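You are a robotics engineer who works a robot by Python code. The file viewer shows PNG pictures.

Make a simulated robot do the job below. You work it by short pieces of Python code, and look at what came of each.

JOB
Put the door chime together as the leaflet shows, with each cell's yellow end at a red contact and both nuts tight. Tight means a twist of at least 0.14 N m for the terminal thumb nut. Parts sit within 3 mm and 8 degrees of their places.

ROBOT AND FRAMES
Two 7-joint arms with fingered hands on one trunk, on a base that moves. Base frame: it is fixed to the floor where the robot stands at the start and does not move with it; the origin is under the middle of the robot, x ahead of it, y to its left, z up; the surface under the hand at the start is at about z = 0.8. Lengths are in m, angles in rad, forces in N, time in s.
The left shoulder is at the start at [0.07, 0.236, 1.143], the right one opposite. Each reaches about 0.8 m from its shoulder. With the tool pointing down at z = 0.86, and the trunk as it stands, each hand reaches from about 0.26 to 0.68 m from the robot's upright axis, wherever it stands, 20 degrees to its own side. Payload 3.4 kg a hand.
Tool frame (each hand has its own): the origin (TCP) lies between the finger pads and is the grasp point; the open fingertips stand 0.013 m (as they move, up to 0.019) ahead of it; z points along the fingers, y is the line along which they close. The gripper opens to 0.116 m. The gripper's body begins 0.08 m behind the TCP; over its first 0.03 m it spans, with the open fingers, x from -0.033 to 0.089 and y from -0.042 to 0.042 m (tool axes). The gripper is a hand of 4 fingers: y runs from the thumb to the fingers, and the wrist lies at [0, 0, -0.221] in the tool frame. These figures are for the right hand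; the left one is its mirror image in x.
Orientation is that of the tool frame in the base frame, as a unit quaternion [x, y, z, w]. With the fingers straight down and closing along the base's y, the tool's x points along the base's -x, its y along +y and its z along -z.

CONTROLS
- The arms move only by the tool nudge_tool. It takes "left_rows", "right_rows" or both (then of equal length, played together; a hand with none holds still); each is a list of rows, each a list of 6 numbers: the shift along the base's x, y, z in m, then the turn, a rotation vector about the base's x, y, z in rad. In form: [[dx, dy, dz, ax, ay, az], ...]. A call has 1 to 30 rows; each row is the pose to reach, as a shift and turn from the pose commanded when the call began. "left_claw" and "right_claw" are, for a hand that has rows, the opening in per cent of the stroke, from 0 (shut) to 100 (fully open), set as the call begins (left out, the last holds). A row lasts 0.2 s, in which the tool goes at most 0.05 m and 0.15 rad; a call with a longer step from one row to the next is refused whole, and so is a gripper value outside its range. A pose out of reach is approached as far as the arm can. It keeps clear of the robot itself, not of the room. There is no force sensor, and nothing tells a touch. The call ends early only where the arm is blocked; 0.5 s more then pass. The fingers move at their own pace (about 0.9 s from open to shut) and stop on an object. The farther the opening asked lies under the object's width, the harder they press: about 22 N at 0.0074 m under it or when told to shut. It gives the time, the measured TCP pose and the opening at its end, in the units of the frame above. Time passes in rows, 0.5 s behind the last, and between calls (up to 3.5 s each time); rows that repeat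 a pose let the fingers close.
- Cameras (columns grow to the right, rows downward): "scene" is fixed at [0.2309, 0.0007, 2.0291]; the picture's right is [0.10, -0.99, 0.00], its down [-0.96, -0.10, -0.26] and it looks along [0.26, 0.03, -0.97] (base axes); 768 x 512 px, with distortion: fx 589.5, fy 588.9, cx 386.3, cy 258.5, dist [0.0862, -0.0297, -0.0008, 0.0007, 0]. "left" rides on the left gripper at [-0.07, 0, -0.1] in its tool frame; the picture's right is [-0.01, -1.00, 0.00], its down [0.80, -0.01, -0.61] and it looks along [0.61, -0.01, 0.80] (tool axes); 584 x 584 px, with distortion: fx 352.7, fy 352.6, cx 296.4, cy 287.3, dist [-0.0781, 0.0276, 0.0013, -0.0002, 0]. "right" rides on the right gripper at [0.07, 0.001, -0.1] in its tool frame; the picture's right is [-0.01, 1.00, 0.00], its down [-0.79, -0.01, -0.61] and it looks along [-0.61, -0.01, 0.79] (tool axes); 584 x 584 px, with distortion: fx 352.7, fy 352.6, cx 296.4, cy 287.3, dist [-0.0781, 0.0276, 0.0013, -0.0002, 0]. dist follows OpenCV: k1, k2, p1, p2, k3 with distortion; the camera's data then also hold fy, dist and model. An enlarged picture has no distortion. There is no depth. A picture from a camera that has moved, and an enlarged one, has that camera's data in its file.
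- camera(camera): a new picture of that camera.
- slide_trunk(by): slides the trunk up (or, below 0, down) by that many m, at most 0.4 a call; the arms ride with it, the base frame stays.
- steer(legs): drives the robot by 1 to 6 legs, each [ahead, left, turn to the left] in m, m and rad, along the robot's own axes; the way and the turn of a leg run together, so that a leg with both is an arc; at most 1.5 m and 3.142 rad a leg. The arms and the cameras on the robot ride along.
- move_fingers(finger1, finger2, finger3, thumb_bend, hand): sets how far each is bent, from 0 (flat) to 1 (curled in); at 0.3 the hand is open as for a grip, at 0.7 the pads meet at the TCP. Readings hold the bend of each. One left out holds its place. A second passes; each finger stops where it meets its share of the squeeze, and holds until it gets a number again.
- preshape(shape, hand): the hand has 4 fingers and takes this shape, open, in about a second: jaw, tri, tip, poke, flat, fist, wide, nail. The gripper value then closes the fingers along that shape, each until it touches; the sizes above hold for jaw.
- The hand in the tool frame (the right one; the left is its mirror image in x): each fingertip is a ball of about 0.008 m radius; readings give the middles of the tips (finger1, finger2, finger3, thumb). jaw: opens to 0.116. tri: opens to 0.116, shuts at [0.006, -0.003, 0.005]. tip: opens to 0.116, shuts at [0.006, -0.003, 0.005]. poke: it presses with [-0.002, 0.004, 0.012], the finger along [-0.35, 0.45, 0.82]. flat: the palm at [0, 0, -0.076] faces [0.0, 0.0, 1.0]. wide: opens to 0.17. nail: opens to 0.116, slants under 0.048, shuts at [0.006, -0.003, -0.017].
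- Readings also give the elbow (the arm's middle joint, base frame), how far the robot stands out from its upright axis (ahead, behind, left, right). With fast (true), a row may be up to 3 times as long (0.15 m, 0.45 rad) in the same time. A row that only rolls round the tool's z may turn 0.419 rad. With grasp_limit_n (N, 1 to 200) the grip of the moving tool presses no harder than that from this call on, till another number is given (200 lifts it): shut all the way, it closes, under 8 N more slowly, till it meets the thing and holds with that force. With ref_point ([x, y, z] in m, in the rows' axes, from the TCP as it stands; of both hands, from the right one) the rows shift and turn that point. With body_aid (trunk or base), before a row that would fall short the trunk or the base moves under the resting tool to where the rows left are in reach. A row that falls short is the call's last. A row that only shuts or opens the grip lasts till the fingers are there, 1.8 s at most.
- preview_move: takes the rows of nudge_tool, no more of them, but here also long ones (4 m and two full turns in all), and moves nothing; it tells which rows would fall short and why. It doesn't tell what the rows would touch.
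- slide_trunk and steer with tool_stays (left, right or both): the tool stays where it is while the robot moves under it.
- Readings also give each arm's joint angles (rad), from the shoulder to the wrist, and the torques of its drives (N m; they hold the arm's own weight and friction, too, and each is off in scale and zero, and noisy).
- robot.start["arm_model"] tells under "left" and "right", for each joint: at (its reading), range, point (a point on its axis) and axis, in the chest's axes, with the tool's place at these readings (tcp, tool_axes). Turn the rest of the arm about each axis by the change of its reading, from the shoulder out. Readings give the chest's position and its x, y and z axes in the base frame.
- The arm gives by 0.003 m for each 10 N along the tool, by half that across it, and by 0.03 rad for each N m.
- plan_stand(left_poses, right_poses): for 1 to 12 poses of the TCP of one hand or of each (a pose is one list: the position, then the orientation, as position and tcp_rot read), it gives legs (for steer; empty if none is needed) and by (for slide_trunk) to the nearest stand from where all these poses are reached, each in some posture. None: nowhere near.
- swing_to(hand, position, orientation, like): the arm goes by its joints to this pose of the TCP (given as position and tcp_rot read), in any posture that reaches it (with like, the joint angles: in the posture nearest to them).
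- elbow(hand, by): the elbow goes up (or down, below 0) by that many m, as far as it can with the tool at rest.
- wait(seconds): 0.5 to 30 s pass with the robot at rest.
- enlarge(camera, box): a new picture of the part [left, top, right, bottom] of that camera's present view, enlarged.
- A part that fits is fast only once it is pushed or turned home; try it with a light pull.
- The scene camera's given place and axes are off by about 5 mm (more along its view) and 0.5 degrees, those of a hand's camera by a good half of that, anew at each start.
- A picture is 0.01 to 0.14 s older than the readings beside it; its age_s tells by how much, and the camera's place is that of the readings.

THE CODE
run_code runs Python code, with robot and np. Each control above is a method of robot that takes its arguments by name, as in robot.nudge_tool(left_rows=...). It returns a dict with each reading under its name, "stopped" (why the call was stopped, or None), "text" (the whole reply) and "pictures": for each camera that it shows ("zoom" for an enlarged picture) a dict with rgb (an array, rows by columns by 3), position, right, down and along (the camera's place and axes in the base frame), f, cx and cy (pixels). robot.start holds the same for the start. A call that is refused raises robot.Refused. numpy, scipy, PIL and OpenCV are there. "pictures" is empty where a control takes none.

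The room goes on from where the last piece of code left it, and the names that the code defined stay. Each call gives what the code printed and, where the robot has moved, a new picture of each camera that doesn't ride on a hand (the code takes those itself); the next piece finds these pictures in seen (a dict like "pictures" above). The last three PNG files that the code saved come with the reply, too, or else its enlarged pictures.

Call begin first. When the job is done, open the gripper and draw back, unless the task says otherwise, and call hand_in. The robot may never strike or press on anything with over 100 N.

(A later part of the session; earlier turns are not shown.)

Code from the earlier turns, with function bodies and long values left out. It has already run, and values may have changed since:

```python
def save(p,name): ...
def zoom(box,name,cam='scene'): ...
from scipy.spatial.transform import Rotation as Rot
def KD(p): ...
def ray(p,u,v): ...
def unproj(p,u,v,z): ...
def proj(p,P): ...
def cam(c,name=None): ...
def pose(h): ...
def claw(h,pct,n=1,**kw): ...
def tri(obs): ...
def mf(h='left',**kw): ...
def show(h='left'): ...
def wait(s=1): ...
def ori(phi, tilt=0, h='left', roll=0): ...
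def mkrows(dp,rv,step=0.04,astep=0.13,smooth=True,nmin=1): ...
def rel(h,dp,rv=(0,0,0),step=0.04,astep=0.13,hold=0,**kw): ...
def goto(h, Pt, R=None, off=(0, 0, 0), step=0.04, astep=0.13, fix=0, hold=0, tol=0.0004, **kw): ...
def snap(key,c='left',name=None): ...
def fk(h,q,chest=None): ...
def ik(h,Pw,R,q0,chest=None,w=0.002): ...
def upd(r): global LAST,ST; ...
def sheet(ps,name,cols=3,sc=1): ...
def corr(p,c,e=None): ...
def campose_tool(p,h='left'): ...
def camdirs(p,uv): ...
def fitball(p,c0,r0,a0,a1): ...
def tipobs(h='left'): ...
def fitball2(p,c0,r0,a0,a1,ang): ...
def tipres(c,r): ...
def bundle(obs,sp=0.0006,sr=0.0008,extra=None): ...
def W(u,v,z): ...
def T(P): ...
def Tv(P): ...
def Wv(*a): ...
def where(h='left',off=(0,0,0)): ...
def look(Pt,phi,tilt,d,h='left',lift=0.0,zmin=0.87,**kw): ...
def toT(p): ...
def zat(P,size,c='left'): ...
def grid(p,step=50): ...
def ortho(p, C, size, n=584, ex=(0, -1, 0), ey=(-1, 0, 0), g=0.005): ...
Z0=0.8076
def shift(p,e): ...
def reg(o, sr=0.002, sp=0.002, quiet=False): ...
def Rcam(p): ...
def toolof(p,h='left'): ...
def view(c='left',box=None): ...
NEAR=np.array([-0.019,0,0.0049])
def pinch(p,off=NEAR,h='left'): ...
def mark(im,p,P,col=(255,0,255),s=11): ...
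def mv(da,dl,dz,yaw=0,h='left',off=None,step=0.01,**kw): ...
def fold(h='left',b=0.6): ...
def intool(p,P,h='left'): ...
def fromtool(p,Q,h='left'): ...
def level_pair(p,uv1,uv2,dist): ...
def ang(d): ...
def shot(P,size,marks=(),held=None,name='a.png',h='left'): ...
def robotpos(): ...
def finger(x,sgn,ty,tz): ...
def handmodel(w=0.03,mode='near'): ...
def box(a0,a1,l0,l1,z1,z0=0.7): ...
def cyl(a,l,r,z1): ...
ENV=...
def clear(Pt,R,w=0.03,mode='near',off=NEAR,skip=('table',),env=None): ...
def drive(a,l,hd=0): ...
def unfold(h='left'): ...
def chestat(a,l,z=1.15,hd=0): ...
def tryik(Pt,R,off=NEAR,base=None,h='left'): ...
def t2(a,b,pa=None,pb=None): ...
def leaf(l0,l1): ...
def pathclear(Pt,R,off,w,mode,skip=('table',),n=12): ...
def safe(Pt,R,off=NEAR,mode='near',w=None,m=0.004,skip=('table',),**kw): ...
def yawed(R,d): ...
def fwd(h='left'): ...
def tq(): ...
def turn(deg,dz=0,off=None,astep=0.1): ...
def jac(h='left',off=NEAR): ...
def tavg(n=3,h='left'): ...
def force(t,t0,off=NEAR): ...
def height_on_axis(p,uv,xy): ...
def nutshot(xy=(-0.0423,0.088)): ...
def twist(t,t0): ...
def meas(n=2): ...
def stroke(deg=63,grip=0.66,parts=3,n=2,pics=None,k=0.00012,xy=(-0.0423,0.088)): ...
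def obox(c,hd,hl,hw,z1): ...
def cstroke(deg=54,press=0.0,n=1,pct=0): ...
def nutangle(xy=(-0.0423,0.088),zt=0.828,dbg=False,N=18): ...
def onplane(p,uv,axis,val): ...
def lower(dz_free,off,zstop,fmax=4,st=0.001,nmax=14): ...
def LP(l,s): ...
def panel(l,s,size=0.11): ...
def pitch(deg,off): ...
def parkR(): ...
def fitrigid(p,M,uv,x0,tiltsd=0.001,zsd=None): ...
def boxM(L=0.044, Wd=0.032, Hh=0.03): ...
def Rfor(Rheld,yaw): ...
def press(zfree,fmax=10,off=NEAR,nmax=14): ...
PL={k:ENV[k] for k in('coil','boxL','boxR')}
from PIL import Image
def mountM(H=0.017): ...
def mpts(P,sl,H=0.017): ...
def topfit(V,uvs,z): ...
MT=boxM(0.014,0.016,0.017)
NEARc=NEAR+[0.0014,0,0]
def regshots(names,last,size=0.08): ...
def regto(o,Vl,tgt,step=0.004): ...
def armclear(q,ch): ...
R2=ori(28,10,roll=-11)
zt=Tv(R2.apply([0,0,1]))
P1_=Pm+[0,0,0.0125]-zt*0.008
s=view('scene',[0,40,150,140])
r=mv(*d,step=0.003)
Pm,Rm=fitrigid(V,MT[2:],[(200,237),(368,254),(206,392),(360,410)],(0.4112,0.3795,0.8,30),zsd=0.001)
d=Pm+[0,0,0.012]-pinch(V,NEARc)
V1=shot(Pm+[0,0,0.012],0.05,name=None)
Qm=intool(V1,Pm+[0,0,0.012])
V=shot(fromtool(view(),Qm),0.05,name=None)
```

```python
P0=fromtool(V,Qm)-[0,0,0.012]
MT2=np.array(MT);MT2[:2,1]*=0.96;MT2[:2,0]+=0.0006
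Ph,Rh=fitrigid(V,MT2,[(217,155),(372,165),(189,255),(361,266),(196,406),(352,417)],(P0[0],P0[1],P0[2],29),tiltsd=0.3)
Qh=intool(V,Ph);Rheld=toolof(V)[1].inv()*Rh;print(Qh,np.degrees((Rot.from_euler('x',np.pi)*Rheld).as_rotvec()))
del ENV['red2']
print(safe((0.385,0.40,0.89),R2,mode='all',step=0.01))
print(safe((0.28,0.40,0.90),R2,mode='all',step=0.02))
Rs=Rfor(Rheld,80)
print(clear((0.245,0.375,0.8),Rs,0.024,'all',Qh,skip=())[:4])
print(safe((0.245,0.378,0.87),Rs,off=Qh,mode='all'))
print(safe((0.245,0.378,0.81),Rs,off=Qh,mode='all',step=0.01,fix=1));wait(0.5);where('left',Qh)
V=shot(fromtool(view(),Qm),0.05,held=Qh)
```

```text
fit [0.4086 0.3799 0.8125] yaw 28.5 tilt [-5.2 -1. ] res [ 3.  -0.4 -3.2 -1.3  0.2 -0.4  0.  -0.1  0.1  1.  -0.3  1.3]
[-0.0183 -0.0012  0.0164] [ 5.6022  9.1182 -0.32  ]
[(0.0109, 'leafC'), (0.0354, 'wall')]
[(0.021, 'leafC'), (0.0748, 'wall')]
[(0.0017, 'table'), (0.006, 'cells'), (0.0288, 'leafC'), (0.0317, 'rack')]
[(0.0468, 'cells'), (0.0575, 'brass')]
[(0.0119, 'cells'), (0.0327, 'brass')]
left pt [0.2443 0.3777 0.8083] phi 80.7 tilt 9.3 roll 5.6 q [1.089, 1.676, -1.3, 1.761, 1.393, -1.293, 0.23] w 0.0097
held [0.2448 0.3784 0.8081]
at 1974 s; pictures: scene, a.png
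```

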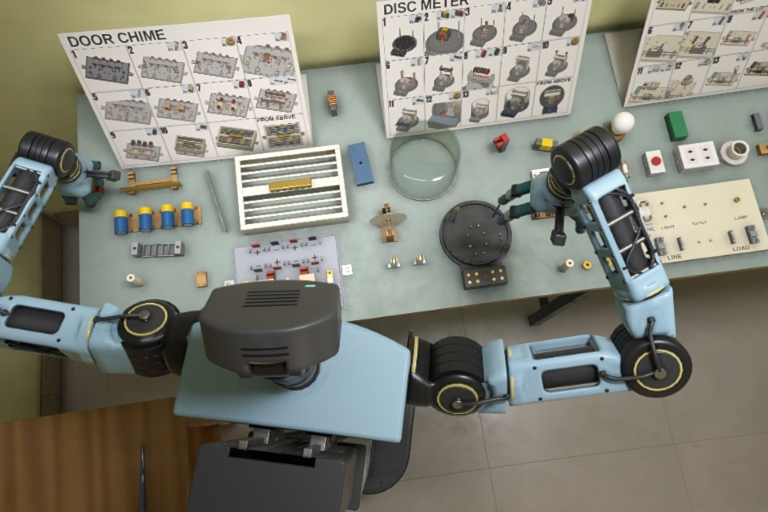

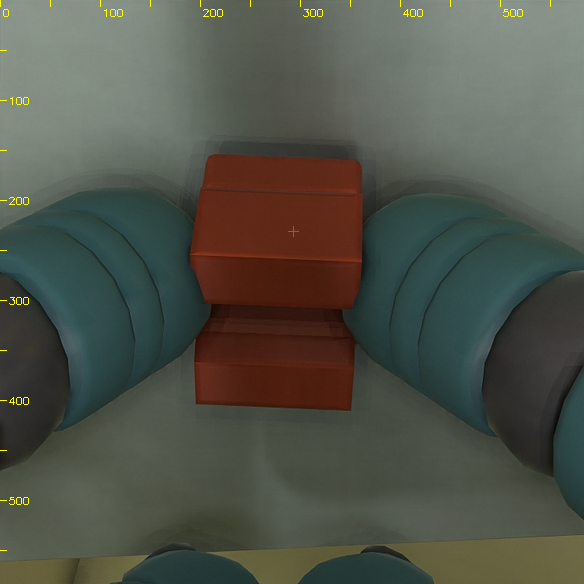

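```python
P0=fromtool(V,Qh)
Ph,Rh=fitrigid(V,MT2,[(208,154),(362,161),(190,254),(363,262),(196,404),(351,410)],(P0[0],P0[1],P0[2],80),tiltsd=0.3)
Qh=intool(V,Ph);Rheld=toolof(V)[1].inv()*Rh;print(Qh,np.degrees((Rot.from_euler('x',np.pi)*Rheld).as_rotvec()))
Rs=Rfor(Rheld,80)
goto('left',(0.245,0.378,0.805),Rs,off=Qh,step=0.003,fix=1)
z=fromtool(view(),Qh)[2]
F=lower(0.803-z,Qh,0.7995,fmax=2.5,nmax=5)
claw('left',21,4);wait(0.5);show()
V=shot((0.245,0.378,0.812),0.05)
```

```text
fit [0.2459 0.3786 0.8071] yaw 79.3 tilt [-3.2  0. ] res [ 3.  -0.7 -3.  -1.4  1.2 -0.  -0.9 -0.6 -0.1  1.  -0.2  1.9]
[-0.0181 -0.0002  0.0176] [ 2.3163  9.3713 -0.6923]
0.8006 F [ 0.1 -0.1 -0.5] | 0.7998 F [-0.3 -0.1  0.1] | 0.7993 F [-0.1  0.9  1.7] | 
jaw 0.0247 [0.61, 0.62, 0.62, 0.61] [[-0.019, 0.0203, 0.0047], [0.02, 0.0202, 0.0046], [0.0188, -0.0199, 0.0041], [-0.018, -0.0196, 0.0038]]
at 1985 s; pictures: scene, a.png
```

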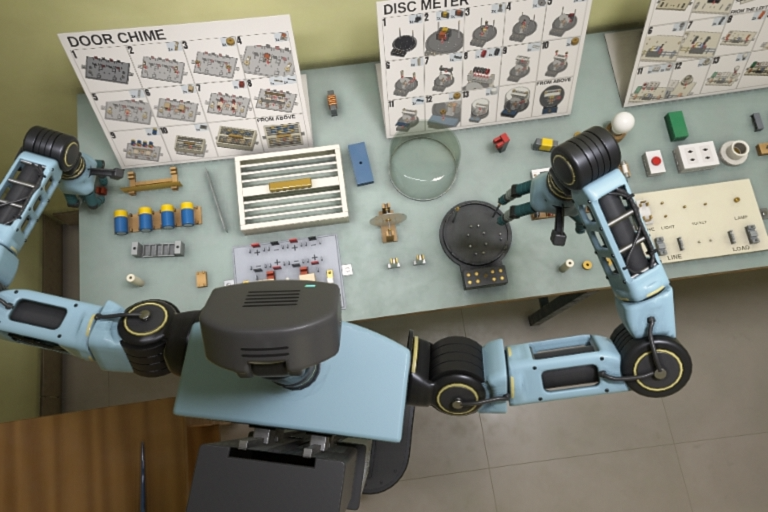

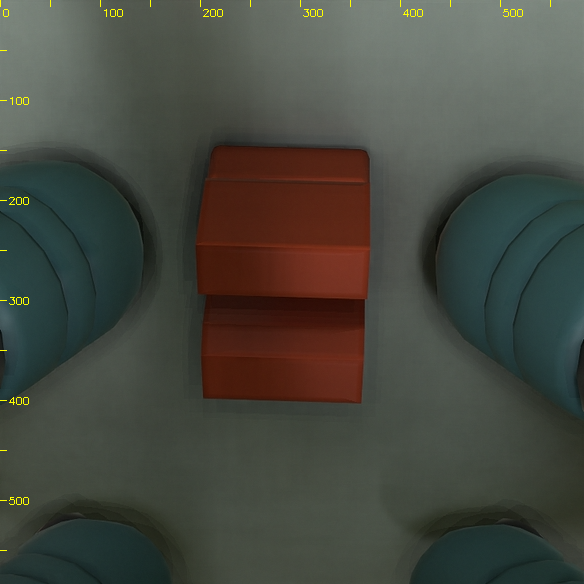

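```python
Pm,Rm=fitrigid(V,MT[2:],[(197,244),(370,247),(203,398),(361,403)],(0.245,0.378,0.8,80),zsd=0.001)
yw=np.degrees(Rm.as_euler('zyx')[0])
mv(0,0,0.002)
goto('left',Pm+[0,0,0.015],ori(yw,0),off=NEARc,step=0.003,astep=0.04);wait(0.5)
V=shot(Pm+[0,0,0.012],0.05);where('left',NEARc)
```

```text
fit [0.2455 0.3771 0.8005] yaw 80.7 tilt [-0. -0.] res [-1.3 -0.4  0.5  1.8  0.4 -0.8  0.6 -0.8]
left pt [0.2454 0.3781 0.816 ] phi 80.5 tilt 0.2 roll 0.3 q [1.087, 1.595, -1.279, 1.557, 1.581, -1.37, 0.058] w 0.0247
at 1988 s; pictures: scene, a.png
```

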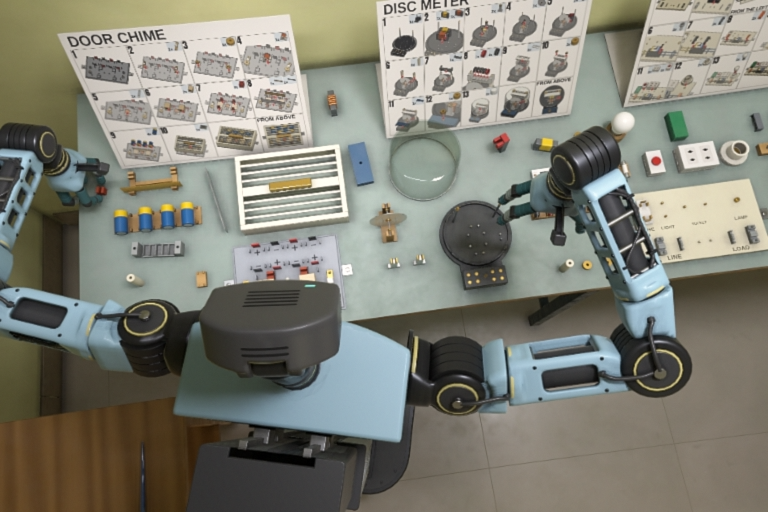

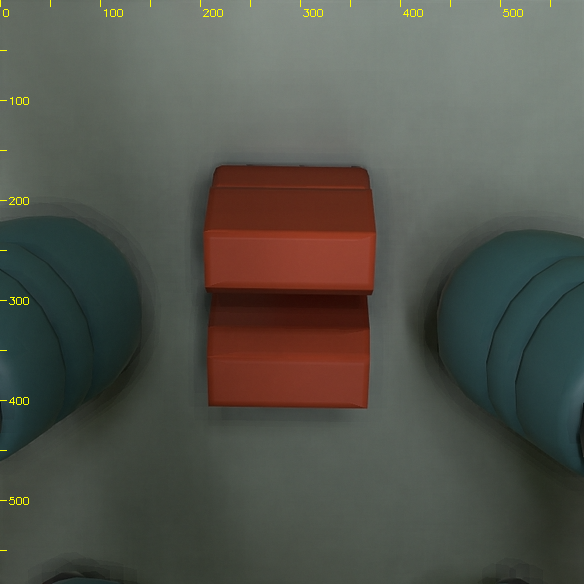

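```python
Pm,Rm=fitrigid(V,MT[2:],[(204,230),(376,232),(208,406),(368,408)],(0.245,0.378,0.8,80),zsd=0.001)
d=Pm+[0,0,0.0132]-pinch(V,NEAR+[0.0018,0,0]);print(d)
mv(*d,step=0.003);claw('left',7,5);wait(0.5);show()
V1=shot(Pm+[0,0,0.012],0.05,name=None);Qm=intool(V1,Pm+[0,0,0.012])
mv(0,0,0.01,step=0.003);mv(0,0,0.06,step=0.01);wait(0.5);V=shot(fromtool(view(),Qm),0.05,name=None);show()
sheet([V1['im'],V['im']],'a.png',2)
```

```text
fit [0.2457 0.3771 0.8007] yaw 80.5 tilt [-0. -0.] res [-0.9  0.4  0.7  0.7  0.2 -0.7 -0.  -0.6]
[-0.0002 -0.0017 -0.0018]
jaw 0.0118 [0.68, 0.72, 0.71, 0.65] [[-0.0185, 0.0118, 0.0035], [0.0191, 0.0049, 0.0018], [0.0184, -0.0068, 0.0017], [-0.0192, -0.012, 0.0037]]
jaw 0.0118 [0.68, 0.72, 0.71, 0.65] [[-0.0185, 0.0118, 0.0035], [0.0188, 0.005, 0.001], [0.0184, -0.0068, 0.0017], [-0.0177, -0.013, 0.0036]]
at 1995 s; pictures: scene, a.png
```

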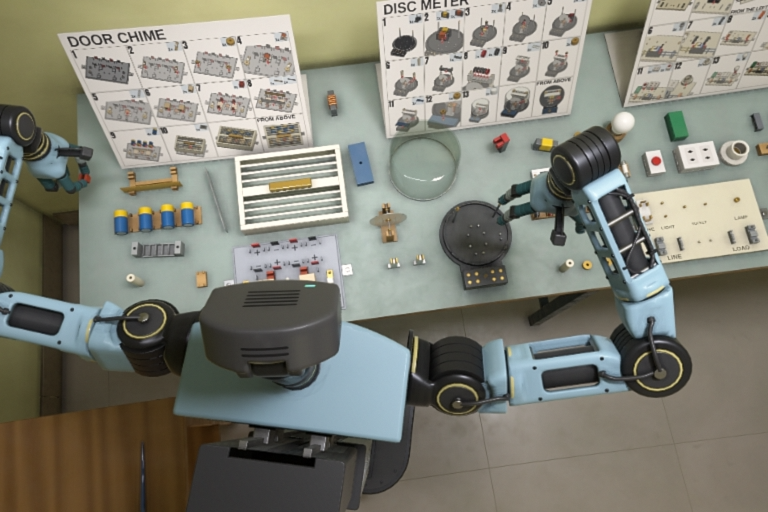

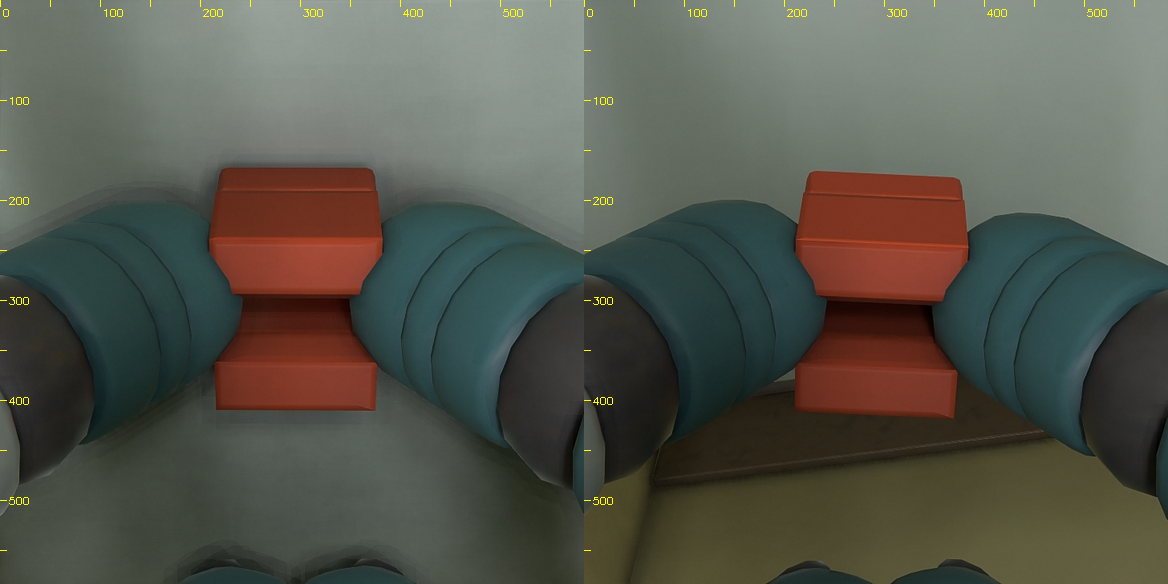

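```python
P0=fromtool(V,Qm)-[0,0,0.012]
Ph,Rh=fitrigid(V,MT[2:],[(211,238),(385,246),(211,410),(370,418)],(P0[0],P0[1],P0[2],80),zsd=0.0005)
Qh=intool(V,Ph);Rheld=toolof(V)[1].inv()*Rh;print(Qh,np.degrees((Rot.from_euler('x',np.pi)*Rheld).as_rotvec()))
print(safe((0.2,0.28,0.93),ori(80,0),mode='all'))
upd(robot.slide_trunk(by=0.055))
drive(-0.36,-0.04,-15);drive(-0.46,-0.06,0);drive(-0.48,-0.30);where('left',NEAR)
goto('left',(-0.0625,-0.042,0.95),ori(130,0),off=NEAR)
Rm0=Rfor(Rheld,180)
for w in (0.011,0.018): print(clear((-0.0625,-0.042,Z0),Rm0,w,'all',Qh,skip=('plate',),env=PL)[:4])
goto('left',(-0.0625,-0.042,0.90),Rm0,off=Qh)
goto('left',(-0.0635,-0.042,0.85),Rm0,off=Qh,step=0.015);wait(0.5);where('left',Qh)
Vs=regshots(('cr','studR','ffL_f','pinR','ffR_f'),(-0.06,-0.04,0.83))
```

```text
fit [0.2455 0.3781 0.8707] yaw 78.9 tilt [ 0. -0.] res [ 1.   0.7 -0.3  0.2 -0.3  0.2 -0.5 -1.3]
[-0.0174 -0.0006  0.0168] [ 0.4905  0.1783 -1.6619]
[(0.0482, 'cells'), (0.0583, 'brass')]
robot at [-0.273  -0.0342] heading -15.1 chest z 1.1566 [0.429, 0.263, 0.57, 0.565]
robot at [-0.3617 -0.0385] heading -15.2 chest z 1.1577 [0.43, 0.263, 0.57, 0.564]
robot at [-0.3617 -0.0385] heading -15.2 chest z 1.1577 [0.43, 0.263, 0.57, 0.564]
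robot at [-0.4542 -0.0772] heading 0.8 chest z 1.1574 [0.428, 0.263, 0.57, 0.565]
robot at [-0.4542 -0.0772] heading 0.8 chest z 1.1574 [0.428, 0.263, 0.57, 0.565]
robot at [-0.4812 -0.2987] heading -0.5 chest z 1.1569 [0.428, 0.263, 0.569, 0.566]
left pt [-0.1018  0.1254  0.9887] phi 94.6 tilt 0.1 roll -0.1 q [1.325, 1.646, -1.154, 1.955, 1.651, -1.724, 0.407] w 0.0118
[(0.0021, 'boxR'), (0.0069, 'plunger'), (0.0076, 'coil'), (0.0086, 'stopfR')]
[(0.0023, 'boxR'), (0.005, 'plunger'), (0.006, 'stopfR'), (0.0077, 'coil')]
left pt [-0.0627 -0.0429  0.8489] phi -178.3 tilt 0.1 roll 0.2 q [1.061, 1.178, -1.251, 2.115, 1.326, -1.541, 2.517] w 0.0118
held [-0.0635 -0.0425  0.8484]
at 2009 s; pictures: scene, a.png
```

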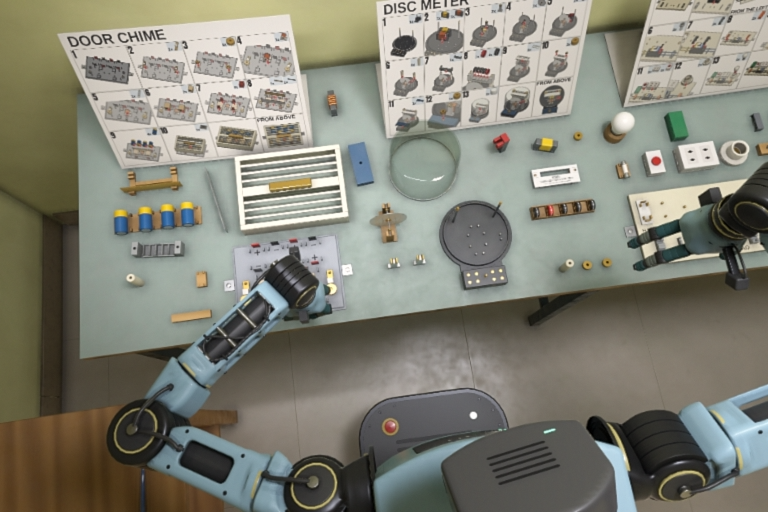

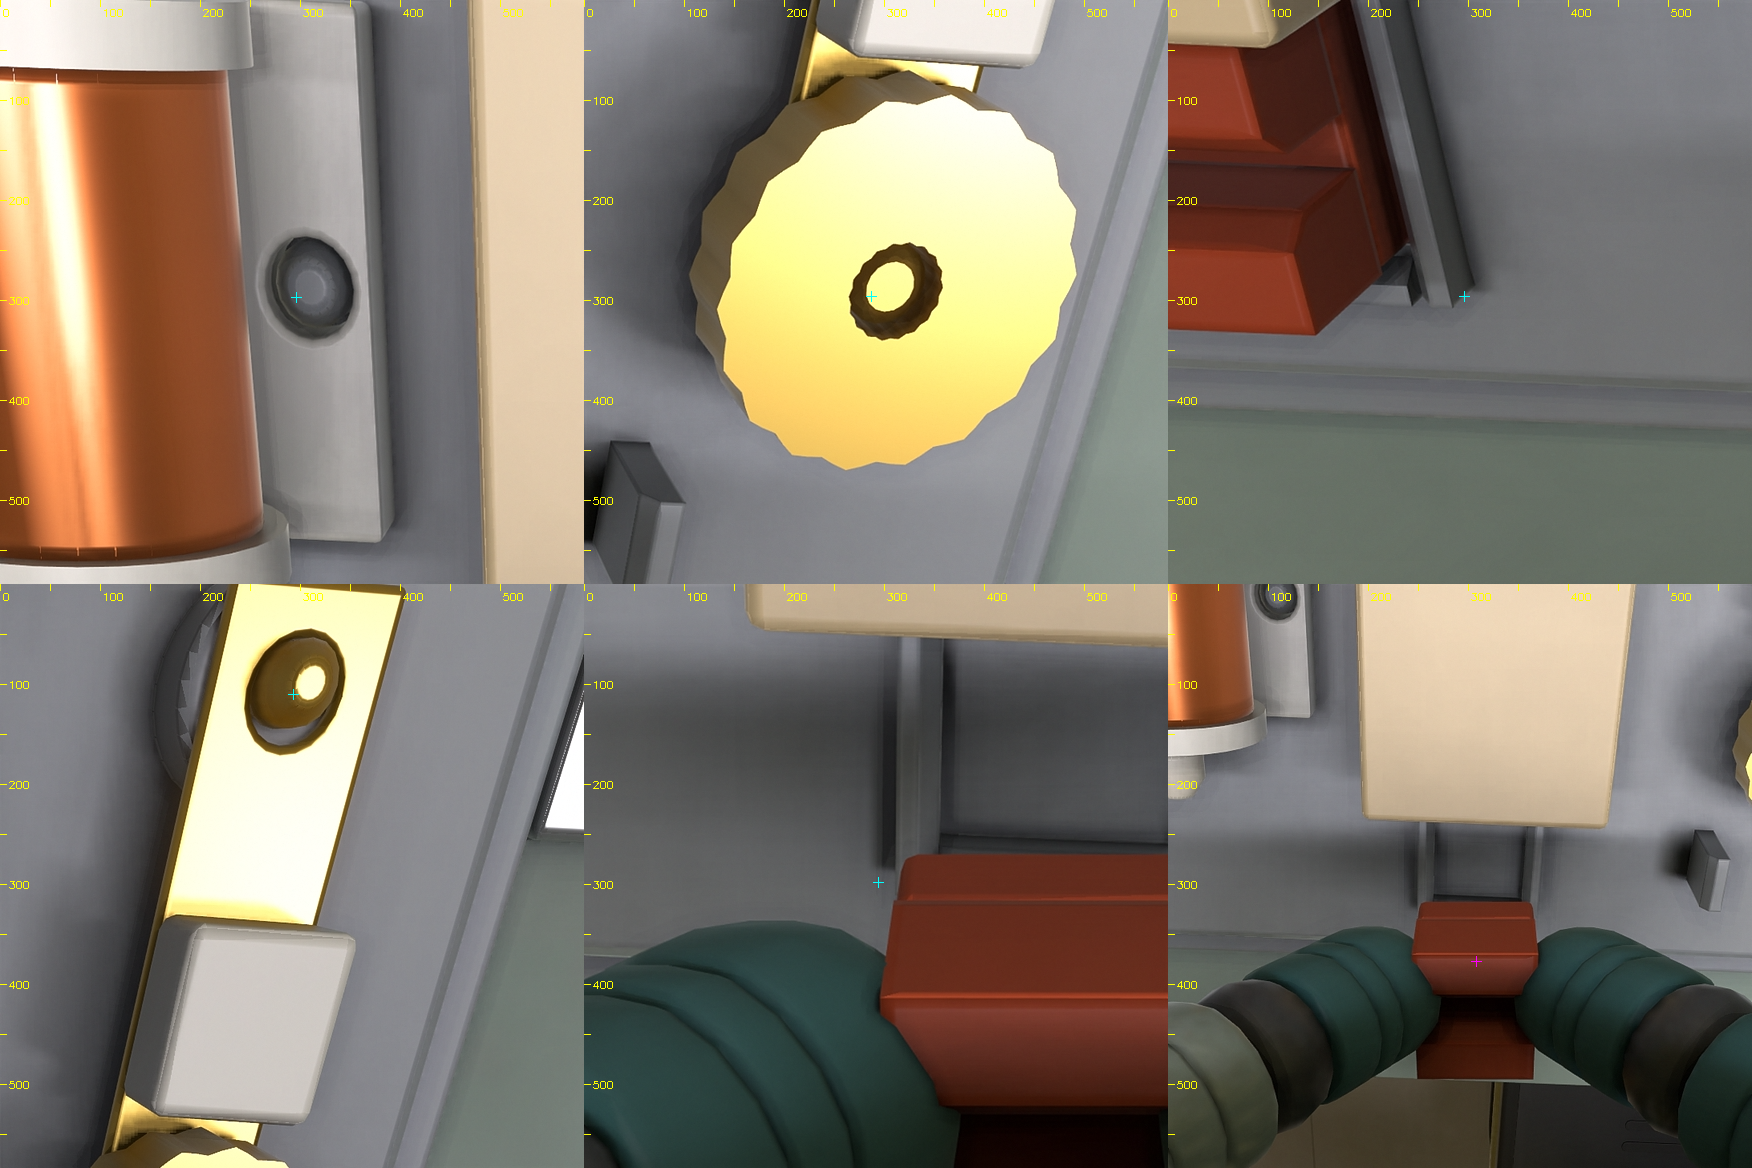

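```python
V=shot(fromtool(view(),Qm),0.04,held=Qh)
```

```text
held [-0.0635 -0.0425  0.8484]
at 2009 s; pictures: a.png
```

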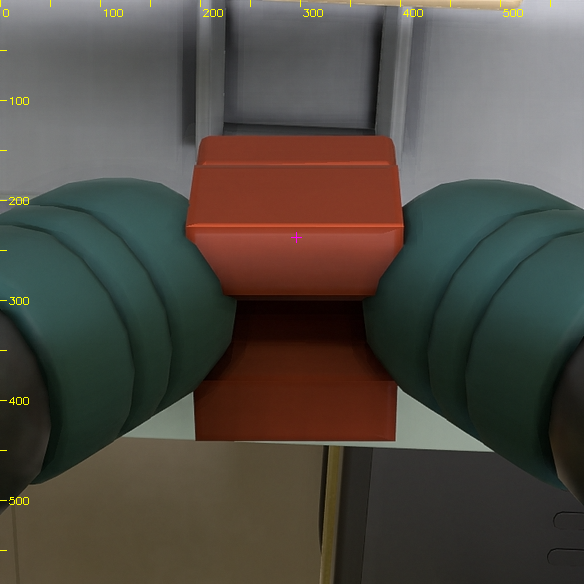

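```python
P0=fromtool(V,Qh)
Ph,Rh=fitrigid(V,MT[2:],[(186,225),(404,226),(195,441),(395,441)],(P0[0],P0[1],P0[2],180),zsd=0.0005)
Qh=intool(V,Ph);Rheld=toolof(V)[1].inv()*Rh;print(Qh,np.degrees((Rot.from_euler('x',np.pi)*Rheld).as_rotvec()))
yw=180-np.degrees(Rh.as_euler('zyx')[0])%360;print(yw)
d=regto([(Vs[0],313,289,'cr'),(Vs[1],306,286,'studR'),(Vs[2],306,288,'ffL_f'),(Vs[3],310,98,'pinR')],Vs[5],(-0.0627,-0.042,0.8155))
mv(d[0],d[1],0,yaw=yw,off=Qh,step=0.004);mv(0,0,d[2],off=Qh,step=0.005);wait(0.5)
Vs=regshots(('cr','studR','ffL_f','pinR'),(-0.06,-0.042,0.828),0.04)
```

```text
fit [-0.0631 -0.0424  0.8484] yaw 182.5 tilt [0. 0.] res [ 0.4  0.2 -0.1 -0.5 -0.1  0.  -0.1  0.3]
[-0.0177 -0.0006  0.0168] [0.2491 0.1702 0.7829]
-2.5118612761438612
reg [-0.0007  0.0011 -0.0001 -0.0007 -0.0005 -0.0004] res mm [-0.19 -0.17 -0.02  0.04  0.17  0.06  0.06  0.08]
held at [-0.0638 -0.0414  0.8483] [   0.0486   -0.0667 -177.5129]
d [ 0.0011 -0.0006 -0.0328]
held [-0.0609 -0.0415  0.8175]
at 2012 s; pictures: scene, a.png
```

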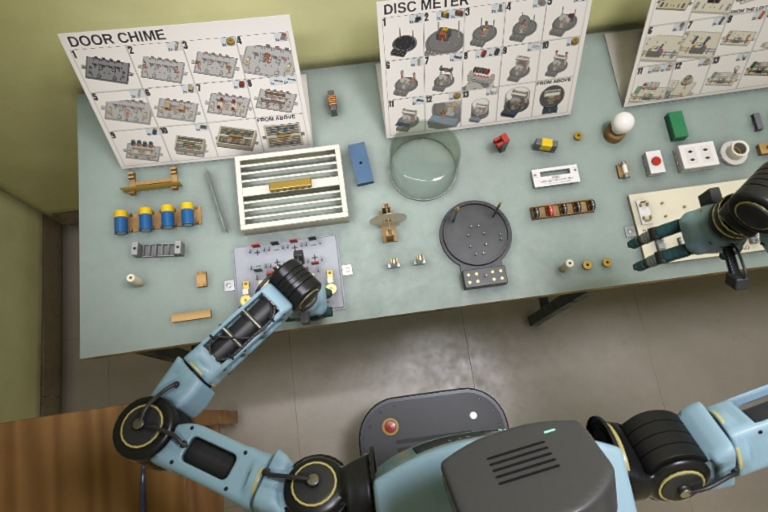

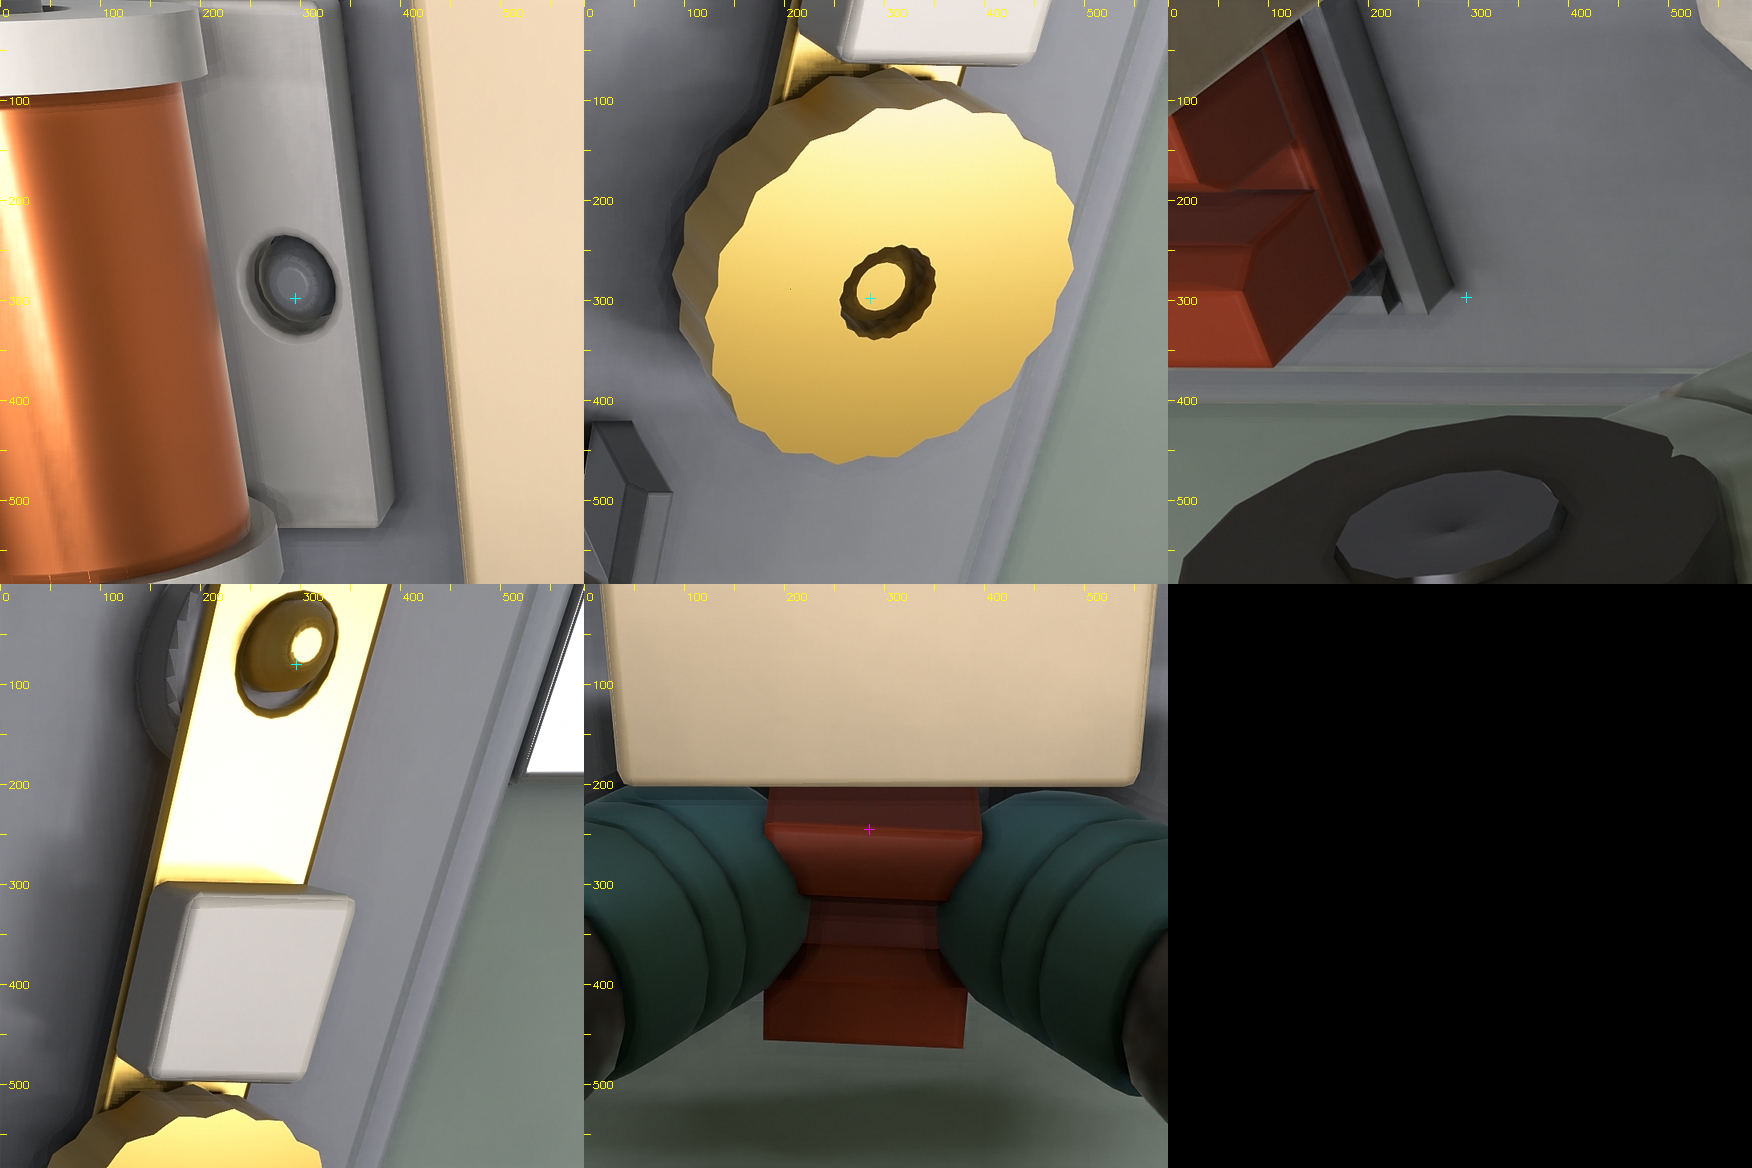

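```python
P0=fromtool(Vs[4],Qh)
Ph,Rh=fitrigid(Vs[4],MT[2:],[(180,238),(398,246),(180,456),(379,464)],(P0[0],P0[1],P0[2],180),zsd=0.0003)
Qh=intool(Vs[4],Ph);Rheld=toolof(Vs[4])[1].inv()*Rh;print(Qh)
d=regto([(Vs[0],293,283,'cr'),(Vs[1],297,286,'studR'),(Vs[2],287,289,'ffL_f'),(Vs[3],306,60,'pinR')],Vs[4],(-0.0629,-0.042,0.8135))
mv(d[0],d[1],0,yaw=1.3,off=Qh,step=0.004);mv(0,0,d[2],off=Qh,step=0.003);wait(0.5)
Vs=regshots(('cr','studR','ffL_f','pinR'),(-0.06,-0.042,0.828),0.04)
```

```text
fit [-0.0611 -0.0416  0.8178] yaw 177.8 tilt [-0. -0.] res [-0.1  0.8 -0.2  1.5 -0.5 -1.1  0.8 -1.5]
[-0.0175 -0.0007  0.0164]
reg [-0.001   0.0001 -0.0009 -0.001  -0.0008  0.0001] res mm [-0.11  0.   -0.11 -0.01  0.11 -0.01  0.11  0.01]
held at [-0.0621 -0.0415  0.817 ] [ -0.0529   0.0824 177.8048]
d [-0.0008 -0.0005 -0.0035]
held [-0.0623 -0.0427  0.8145]
at 2014 s; pictures: scene, a.png
```

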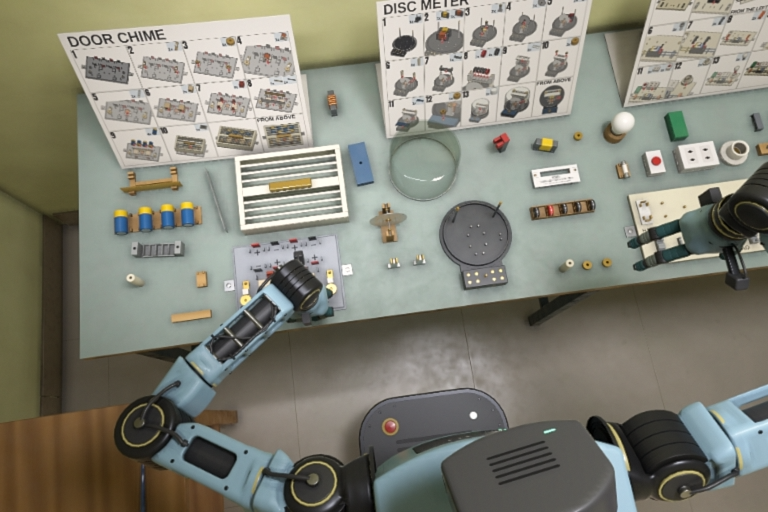

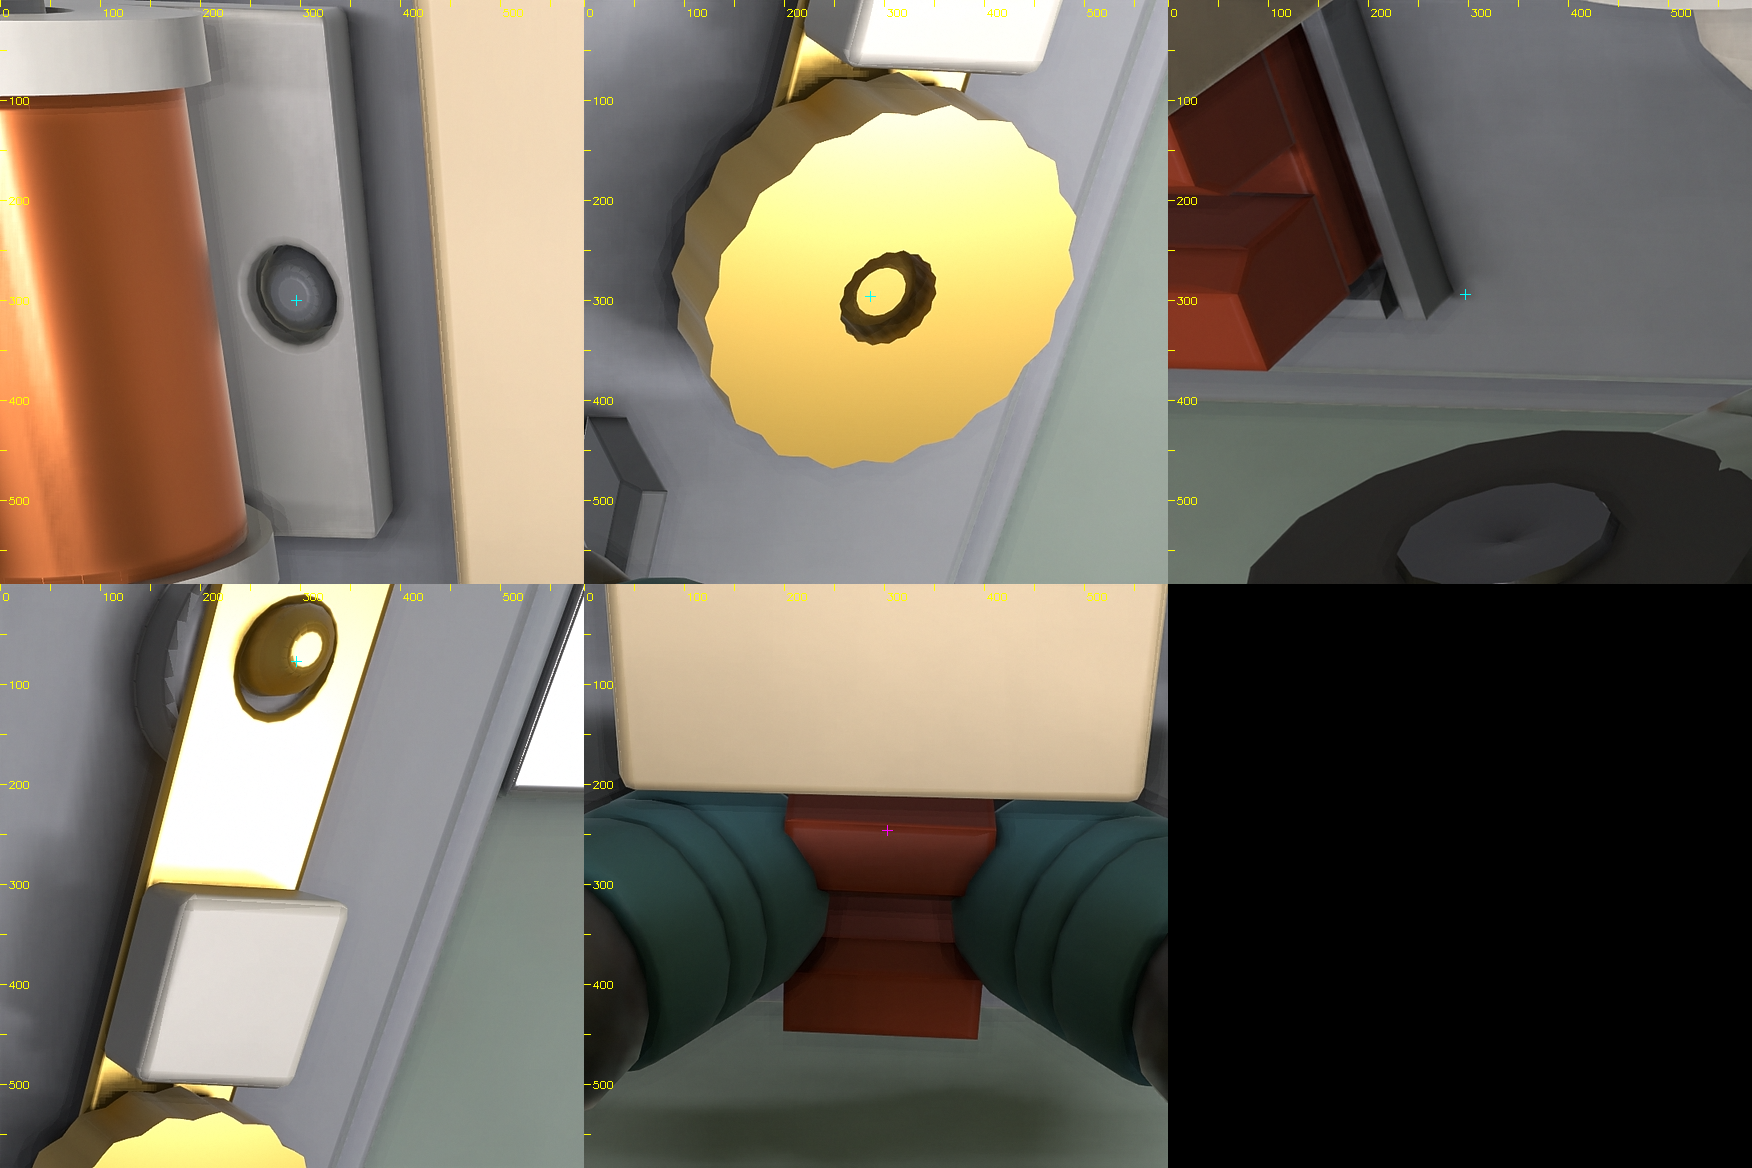

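```python
d=regto([(Vs[0],293,292,'cr'),(Vs[1],297,292,'studR'),(Vs[2],286,292,'ffL_f'),(Vs[3],306,65,'pinR')],Vs[4],(-0.0629,-0.042,0.8125))
mv(d[0],d[1],0,off=Qh,step=0.004)
F=lower(min(d[2],-0.0002),Qh,0.8072,fmax=3.5,nmax=6);show()
claw('left',15.5,3);wait(0.5)
mv(0,0,0.018,step=0.004);wait(0.5)
Vs=regshots(('cr','studR','ffL_f','pinR'),(-0.0625,-0.042,0.824),0.04)
```

```text
reg [-0.0006  0.0001 -0.0011 -0.0003 -0.0004  0.0006] res mm [-0.03 -0.01 -0.16 -0.03  0.07  0.06  0.11 -0.  ]
held at [-0.0629 -0.0426  0.8134] [  0.0965  -0.0995 179.3344]
d [ 0.      0.0006 -0.0009]
0.8115 F [ 0.  -0.1 -0.2] | 0.8109 F [ 0.3 -0.1  0.5] | 0.8106 F [0.1 0.  0.8] | 0.8096 F [-0.  -0.4  0.6] | 0.8088 F [ 0.1 -0.1 -0.3] | 0.8082 F [ 0.2  0.  -0. ] | 
jaw 0.0114 [0.68, 0.72, 0.71, 0.66] [[-0.0189, 0.0109, 0.0035], [0.0193, 0.0052, 0.0012], [0.0184, -0.0068, 0.0017], [-0.0187, -0.013, 0.0037]]
held [-0.0612 -0.0426  0.8261]
at 2030 s; pictures: scene, a.png
```

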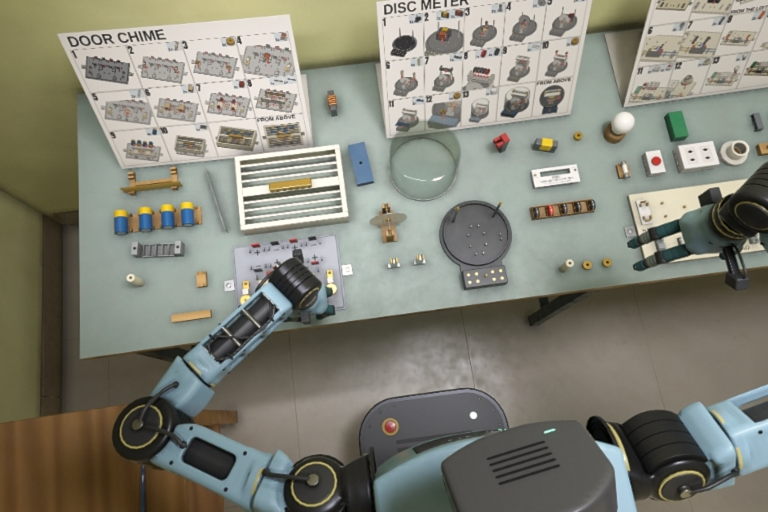

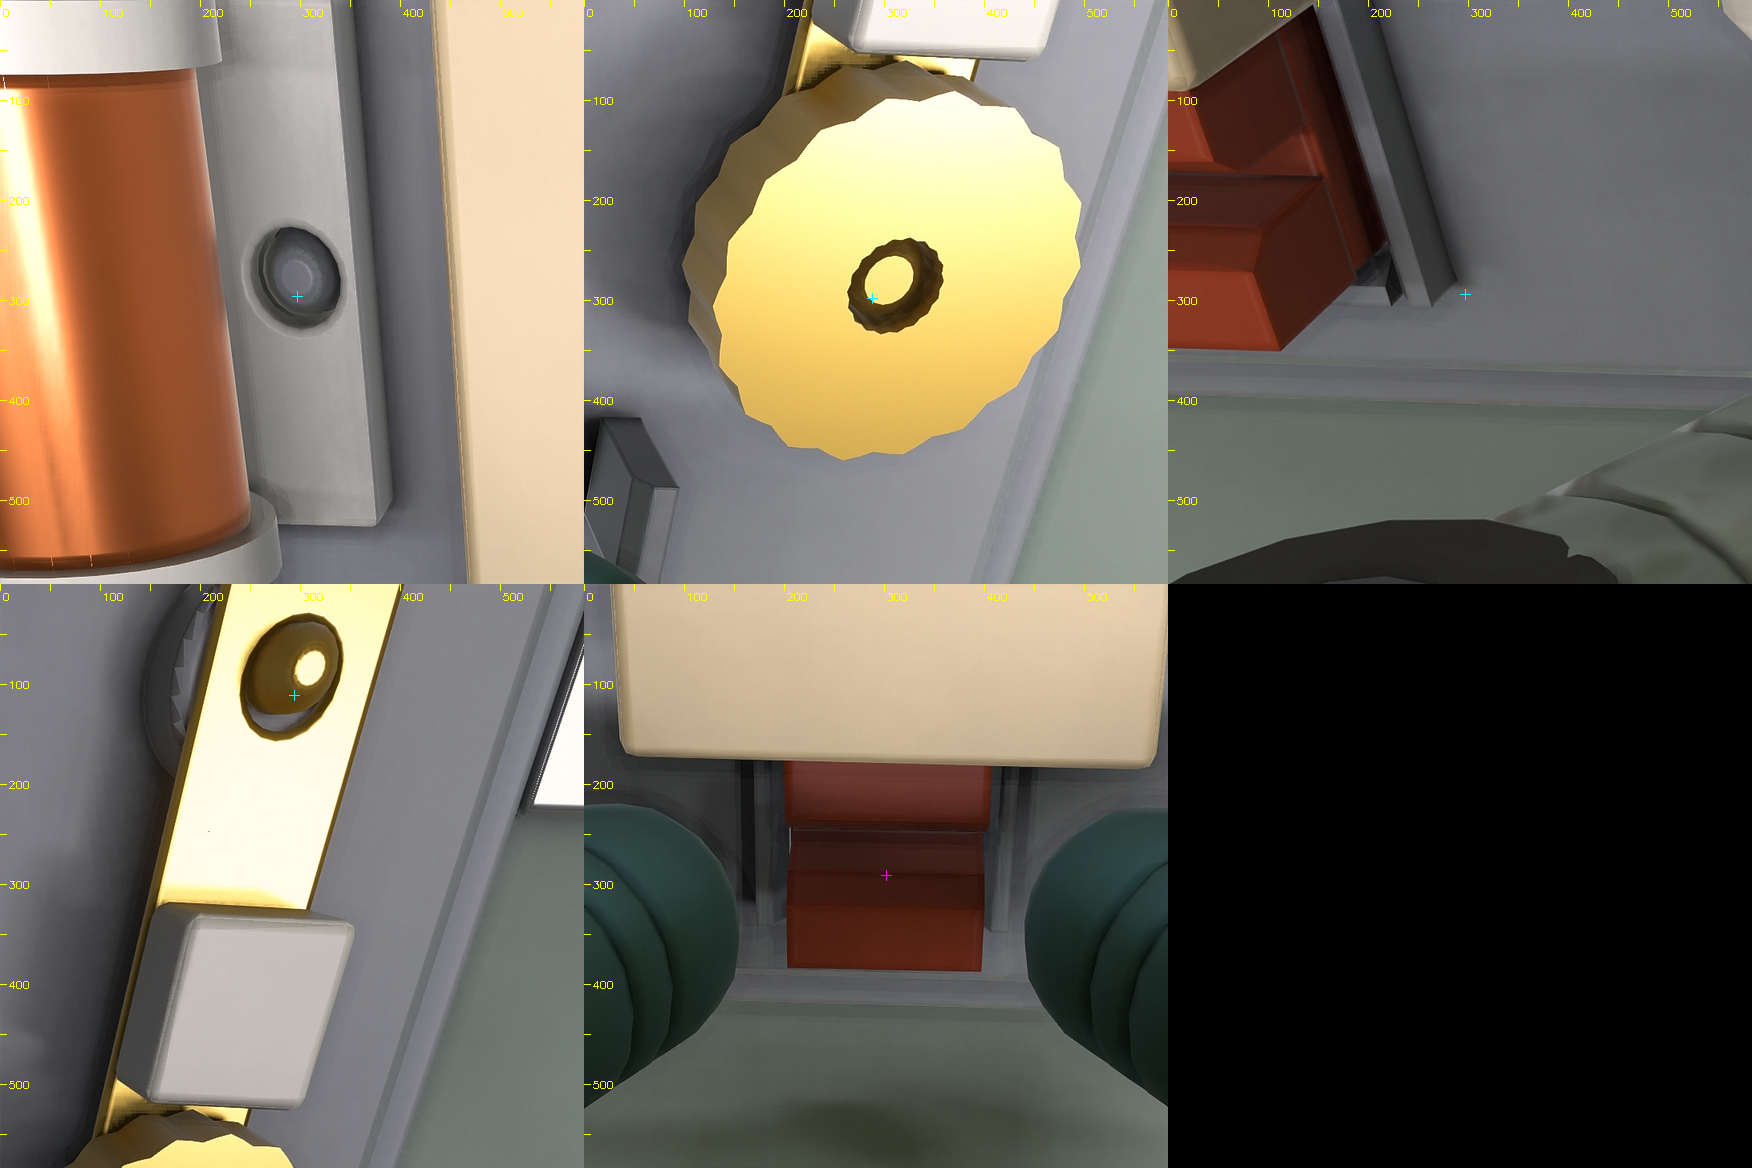

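```python
e=reg([(Vs[0],297,277,'cr'),(Vs[1],305,280,'studR'),(Vs[2],289,281,'ffL_f'),(Vs[3],310,83,'pinR')])
Vc=shift(Vs[4],e);print(unproj(Vc,203,383,0.8246),unproj(Vc,397,387,0.8246));P=pinch(Vc,NEARc)
claw('left',0,3);mv(-0.0625-P[0],-0.042-P[1],0)
press(0.8335,fmax=7,nmax=8)
mv(0,0,0.04,step=0.01)
goto('left',(-0.06,0,0.95),ori(90,0),off=NEAR,left_claw=100);goto('left',(0.0,0,0.93),ori(0,0),off=NEAR);wait(0.5)
p=view('left');Image.fromarray(p['rgb']).save('b.png');V=shot((-0.03,0,0.82),0.17)
```

```text
reg [-0.0014  0.0004 -0.001  -0.0003 -0.0003 -0.0011] res mm [-0.07 -0.16 -0.09  0.01  0.09  0.09  0.07  0.07]
[-0.0701 -0.0354  0.8246] [-0.0699 -0.0492  0.8246]
0.8336 0.1 | 0.8317 0.1 | 0.8309 1.6 | 0.8307 3.4 | 0.8303 5.3 | 0.8317 7.8 |
at 2049 s; pictures: scene, b.png, a.png
```

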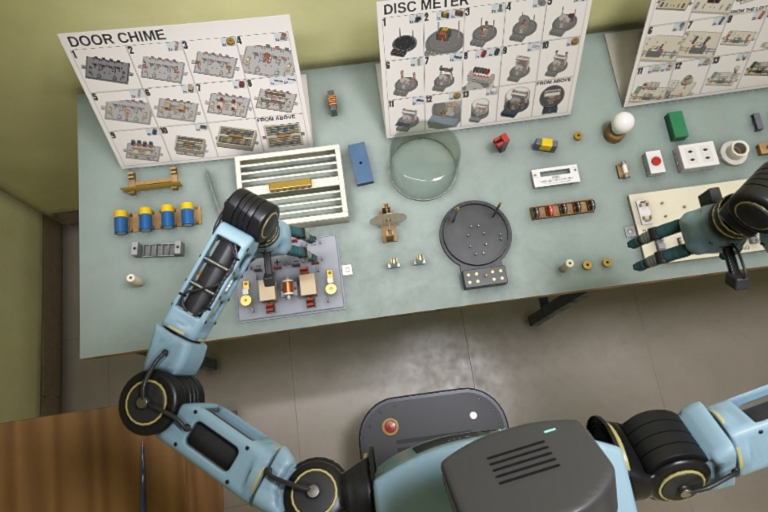

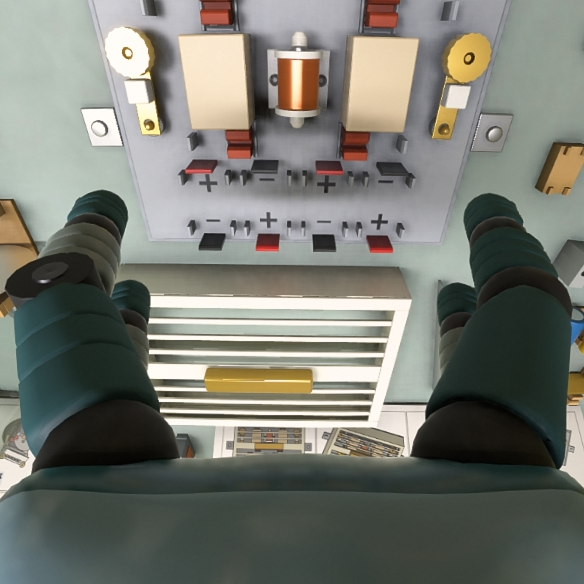

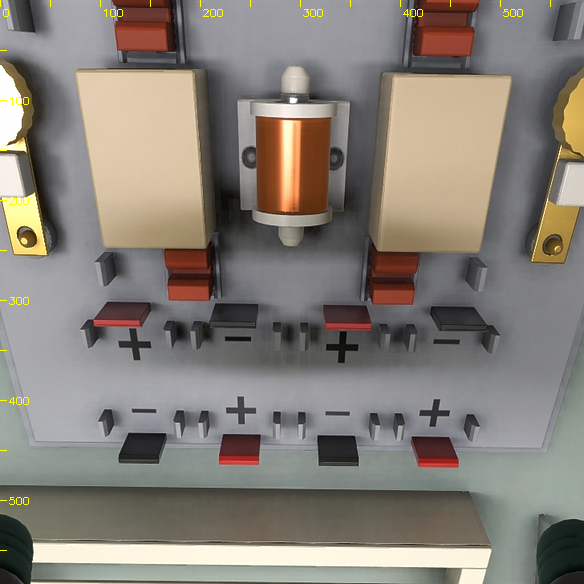

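```python
goto('left',(-0.07,0.0,0.90),ori(0,30),off=NEAR);wait(0.5)
V=shot((-0.04,0,0.82),0.16,name='c.png')
goto('left',(-0.02,0.02,0.97),ori(0,0),off=NEAR)
drive(-0.40,-0.12)
print(safe((0.19,0.15,0.95),ori(0,0),mode='all'));wait(0.5)
pA=view('left');Image.fromarray(pA['rgb']).save('b.png')
im=ortho(pA,(0.2,0.2,0.815),0.26,n=780,g=0.02);Image.fromarray(im).save('a.png')
```

```text
robot at [-0.4812 -0.2987] heading -0.5 chest z 1.164 [0.525, 0.263, 0.539, 0.566]
robot at [-0.4009 -0.116 ] heading 0.4 chest z 1.1656 [0.525, 0.263, 0.538, 0.567]
[(0.0993, 'cover'), (0.1023, 'cells')]
at 2057 s; pictures: scene, c.png, b.png, a.png
```

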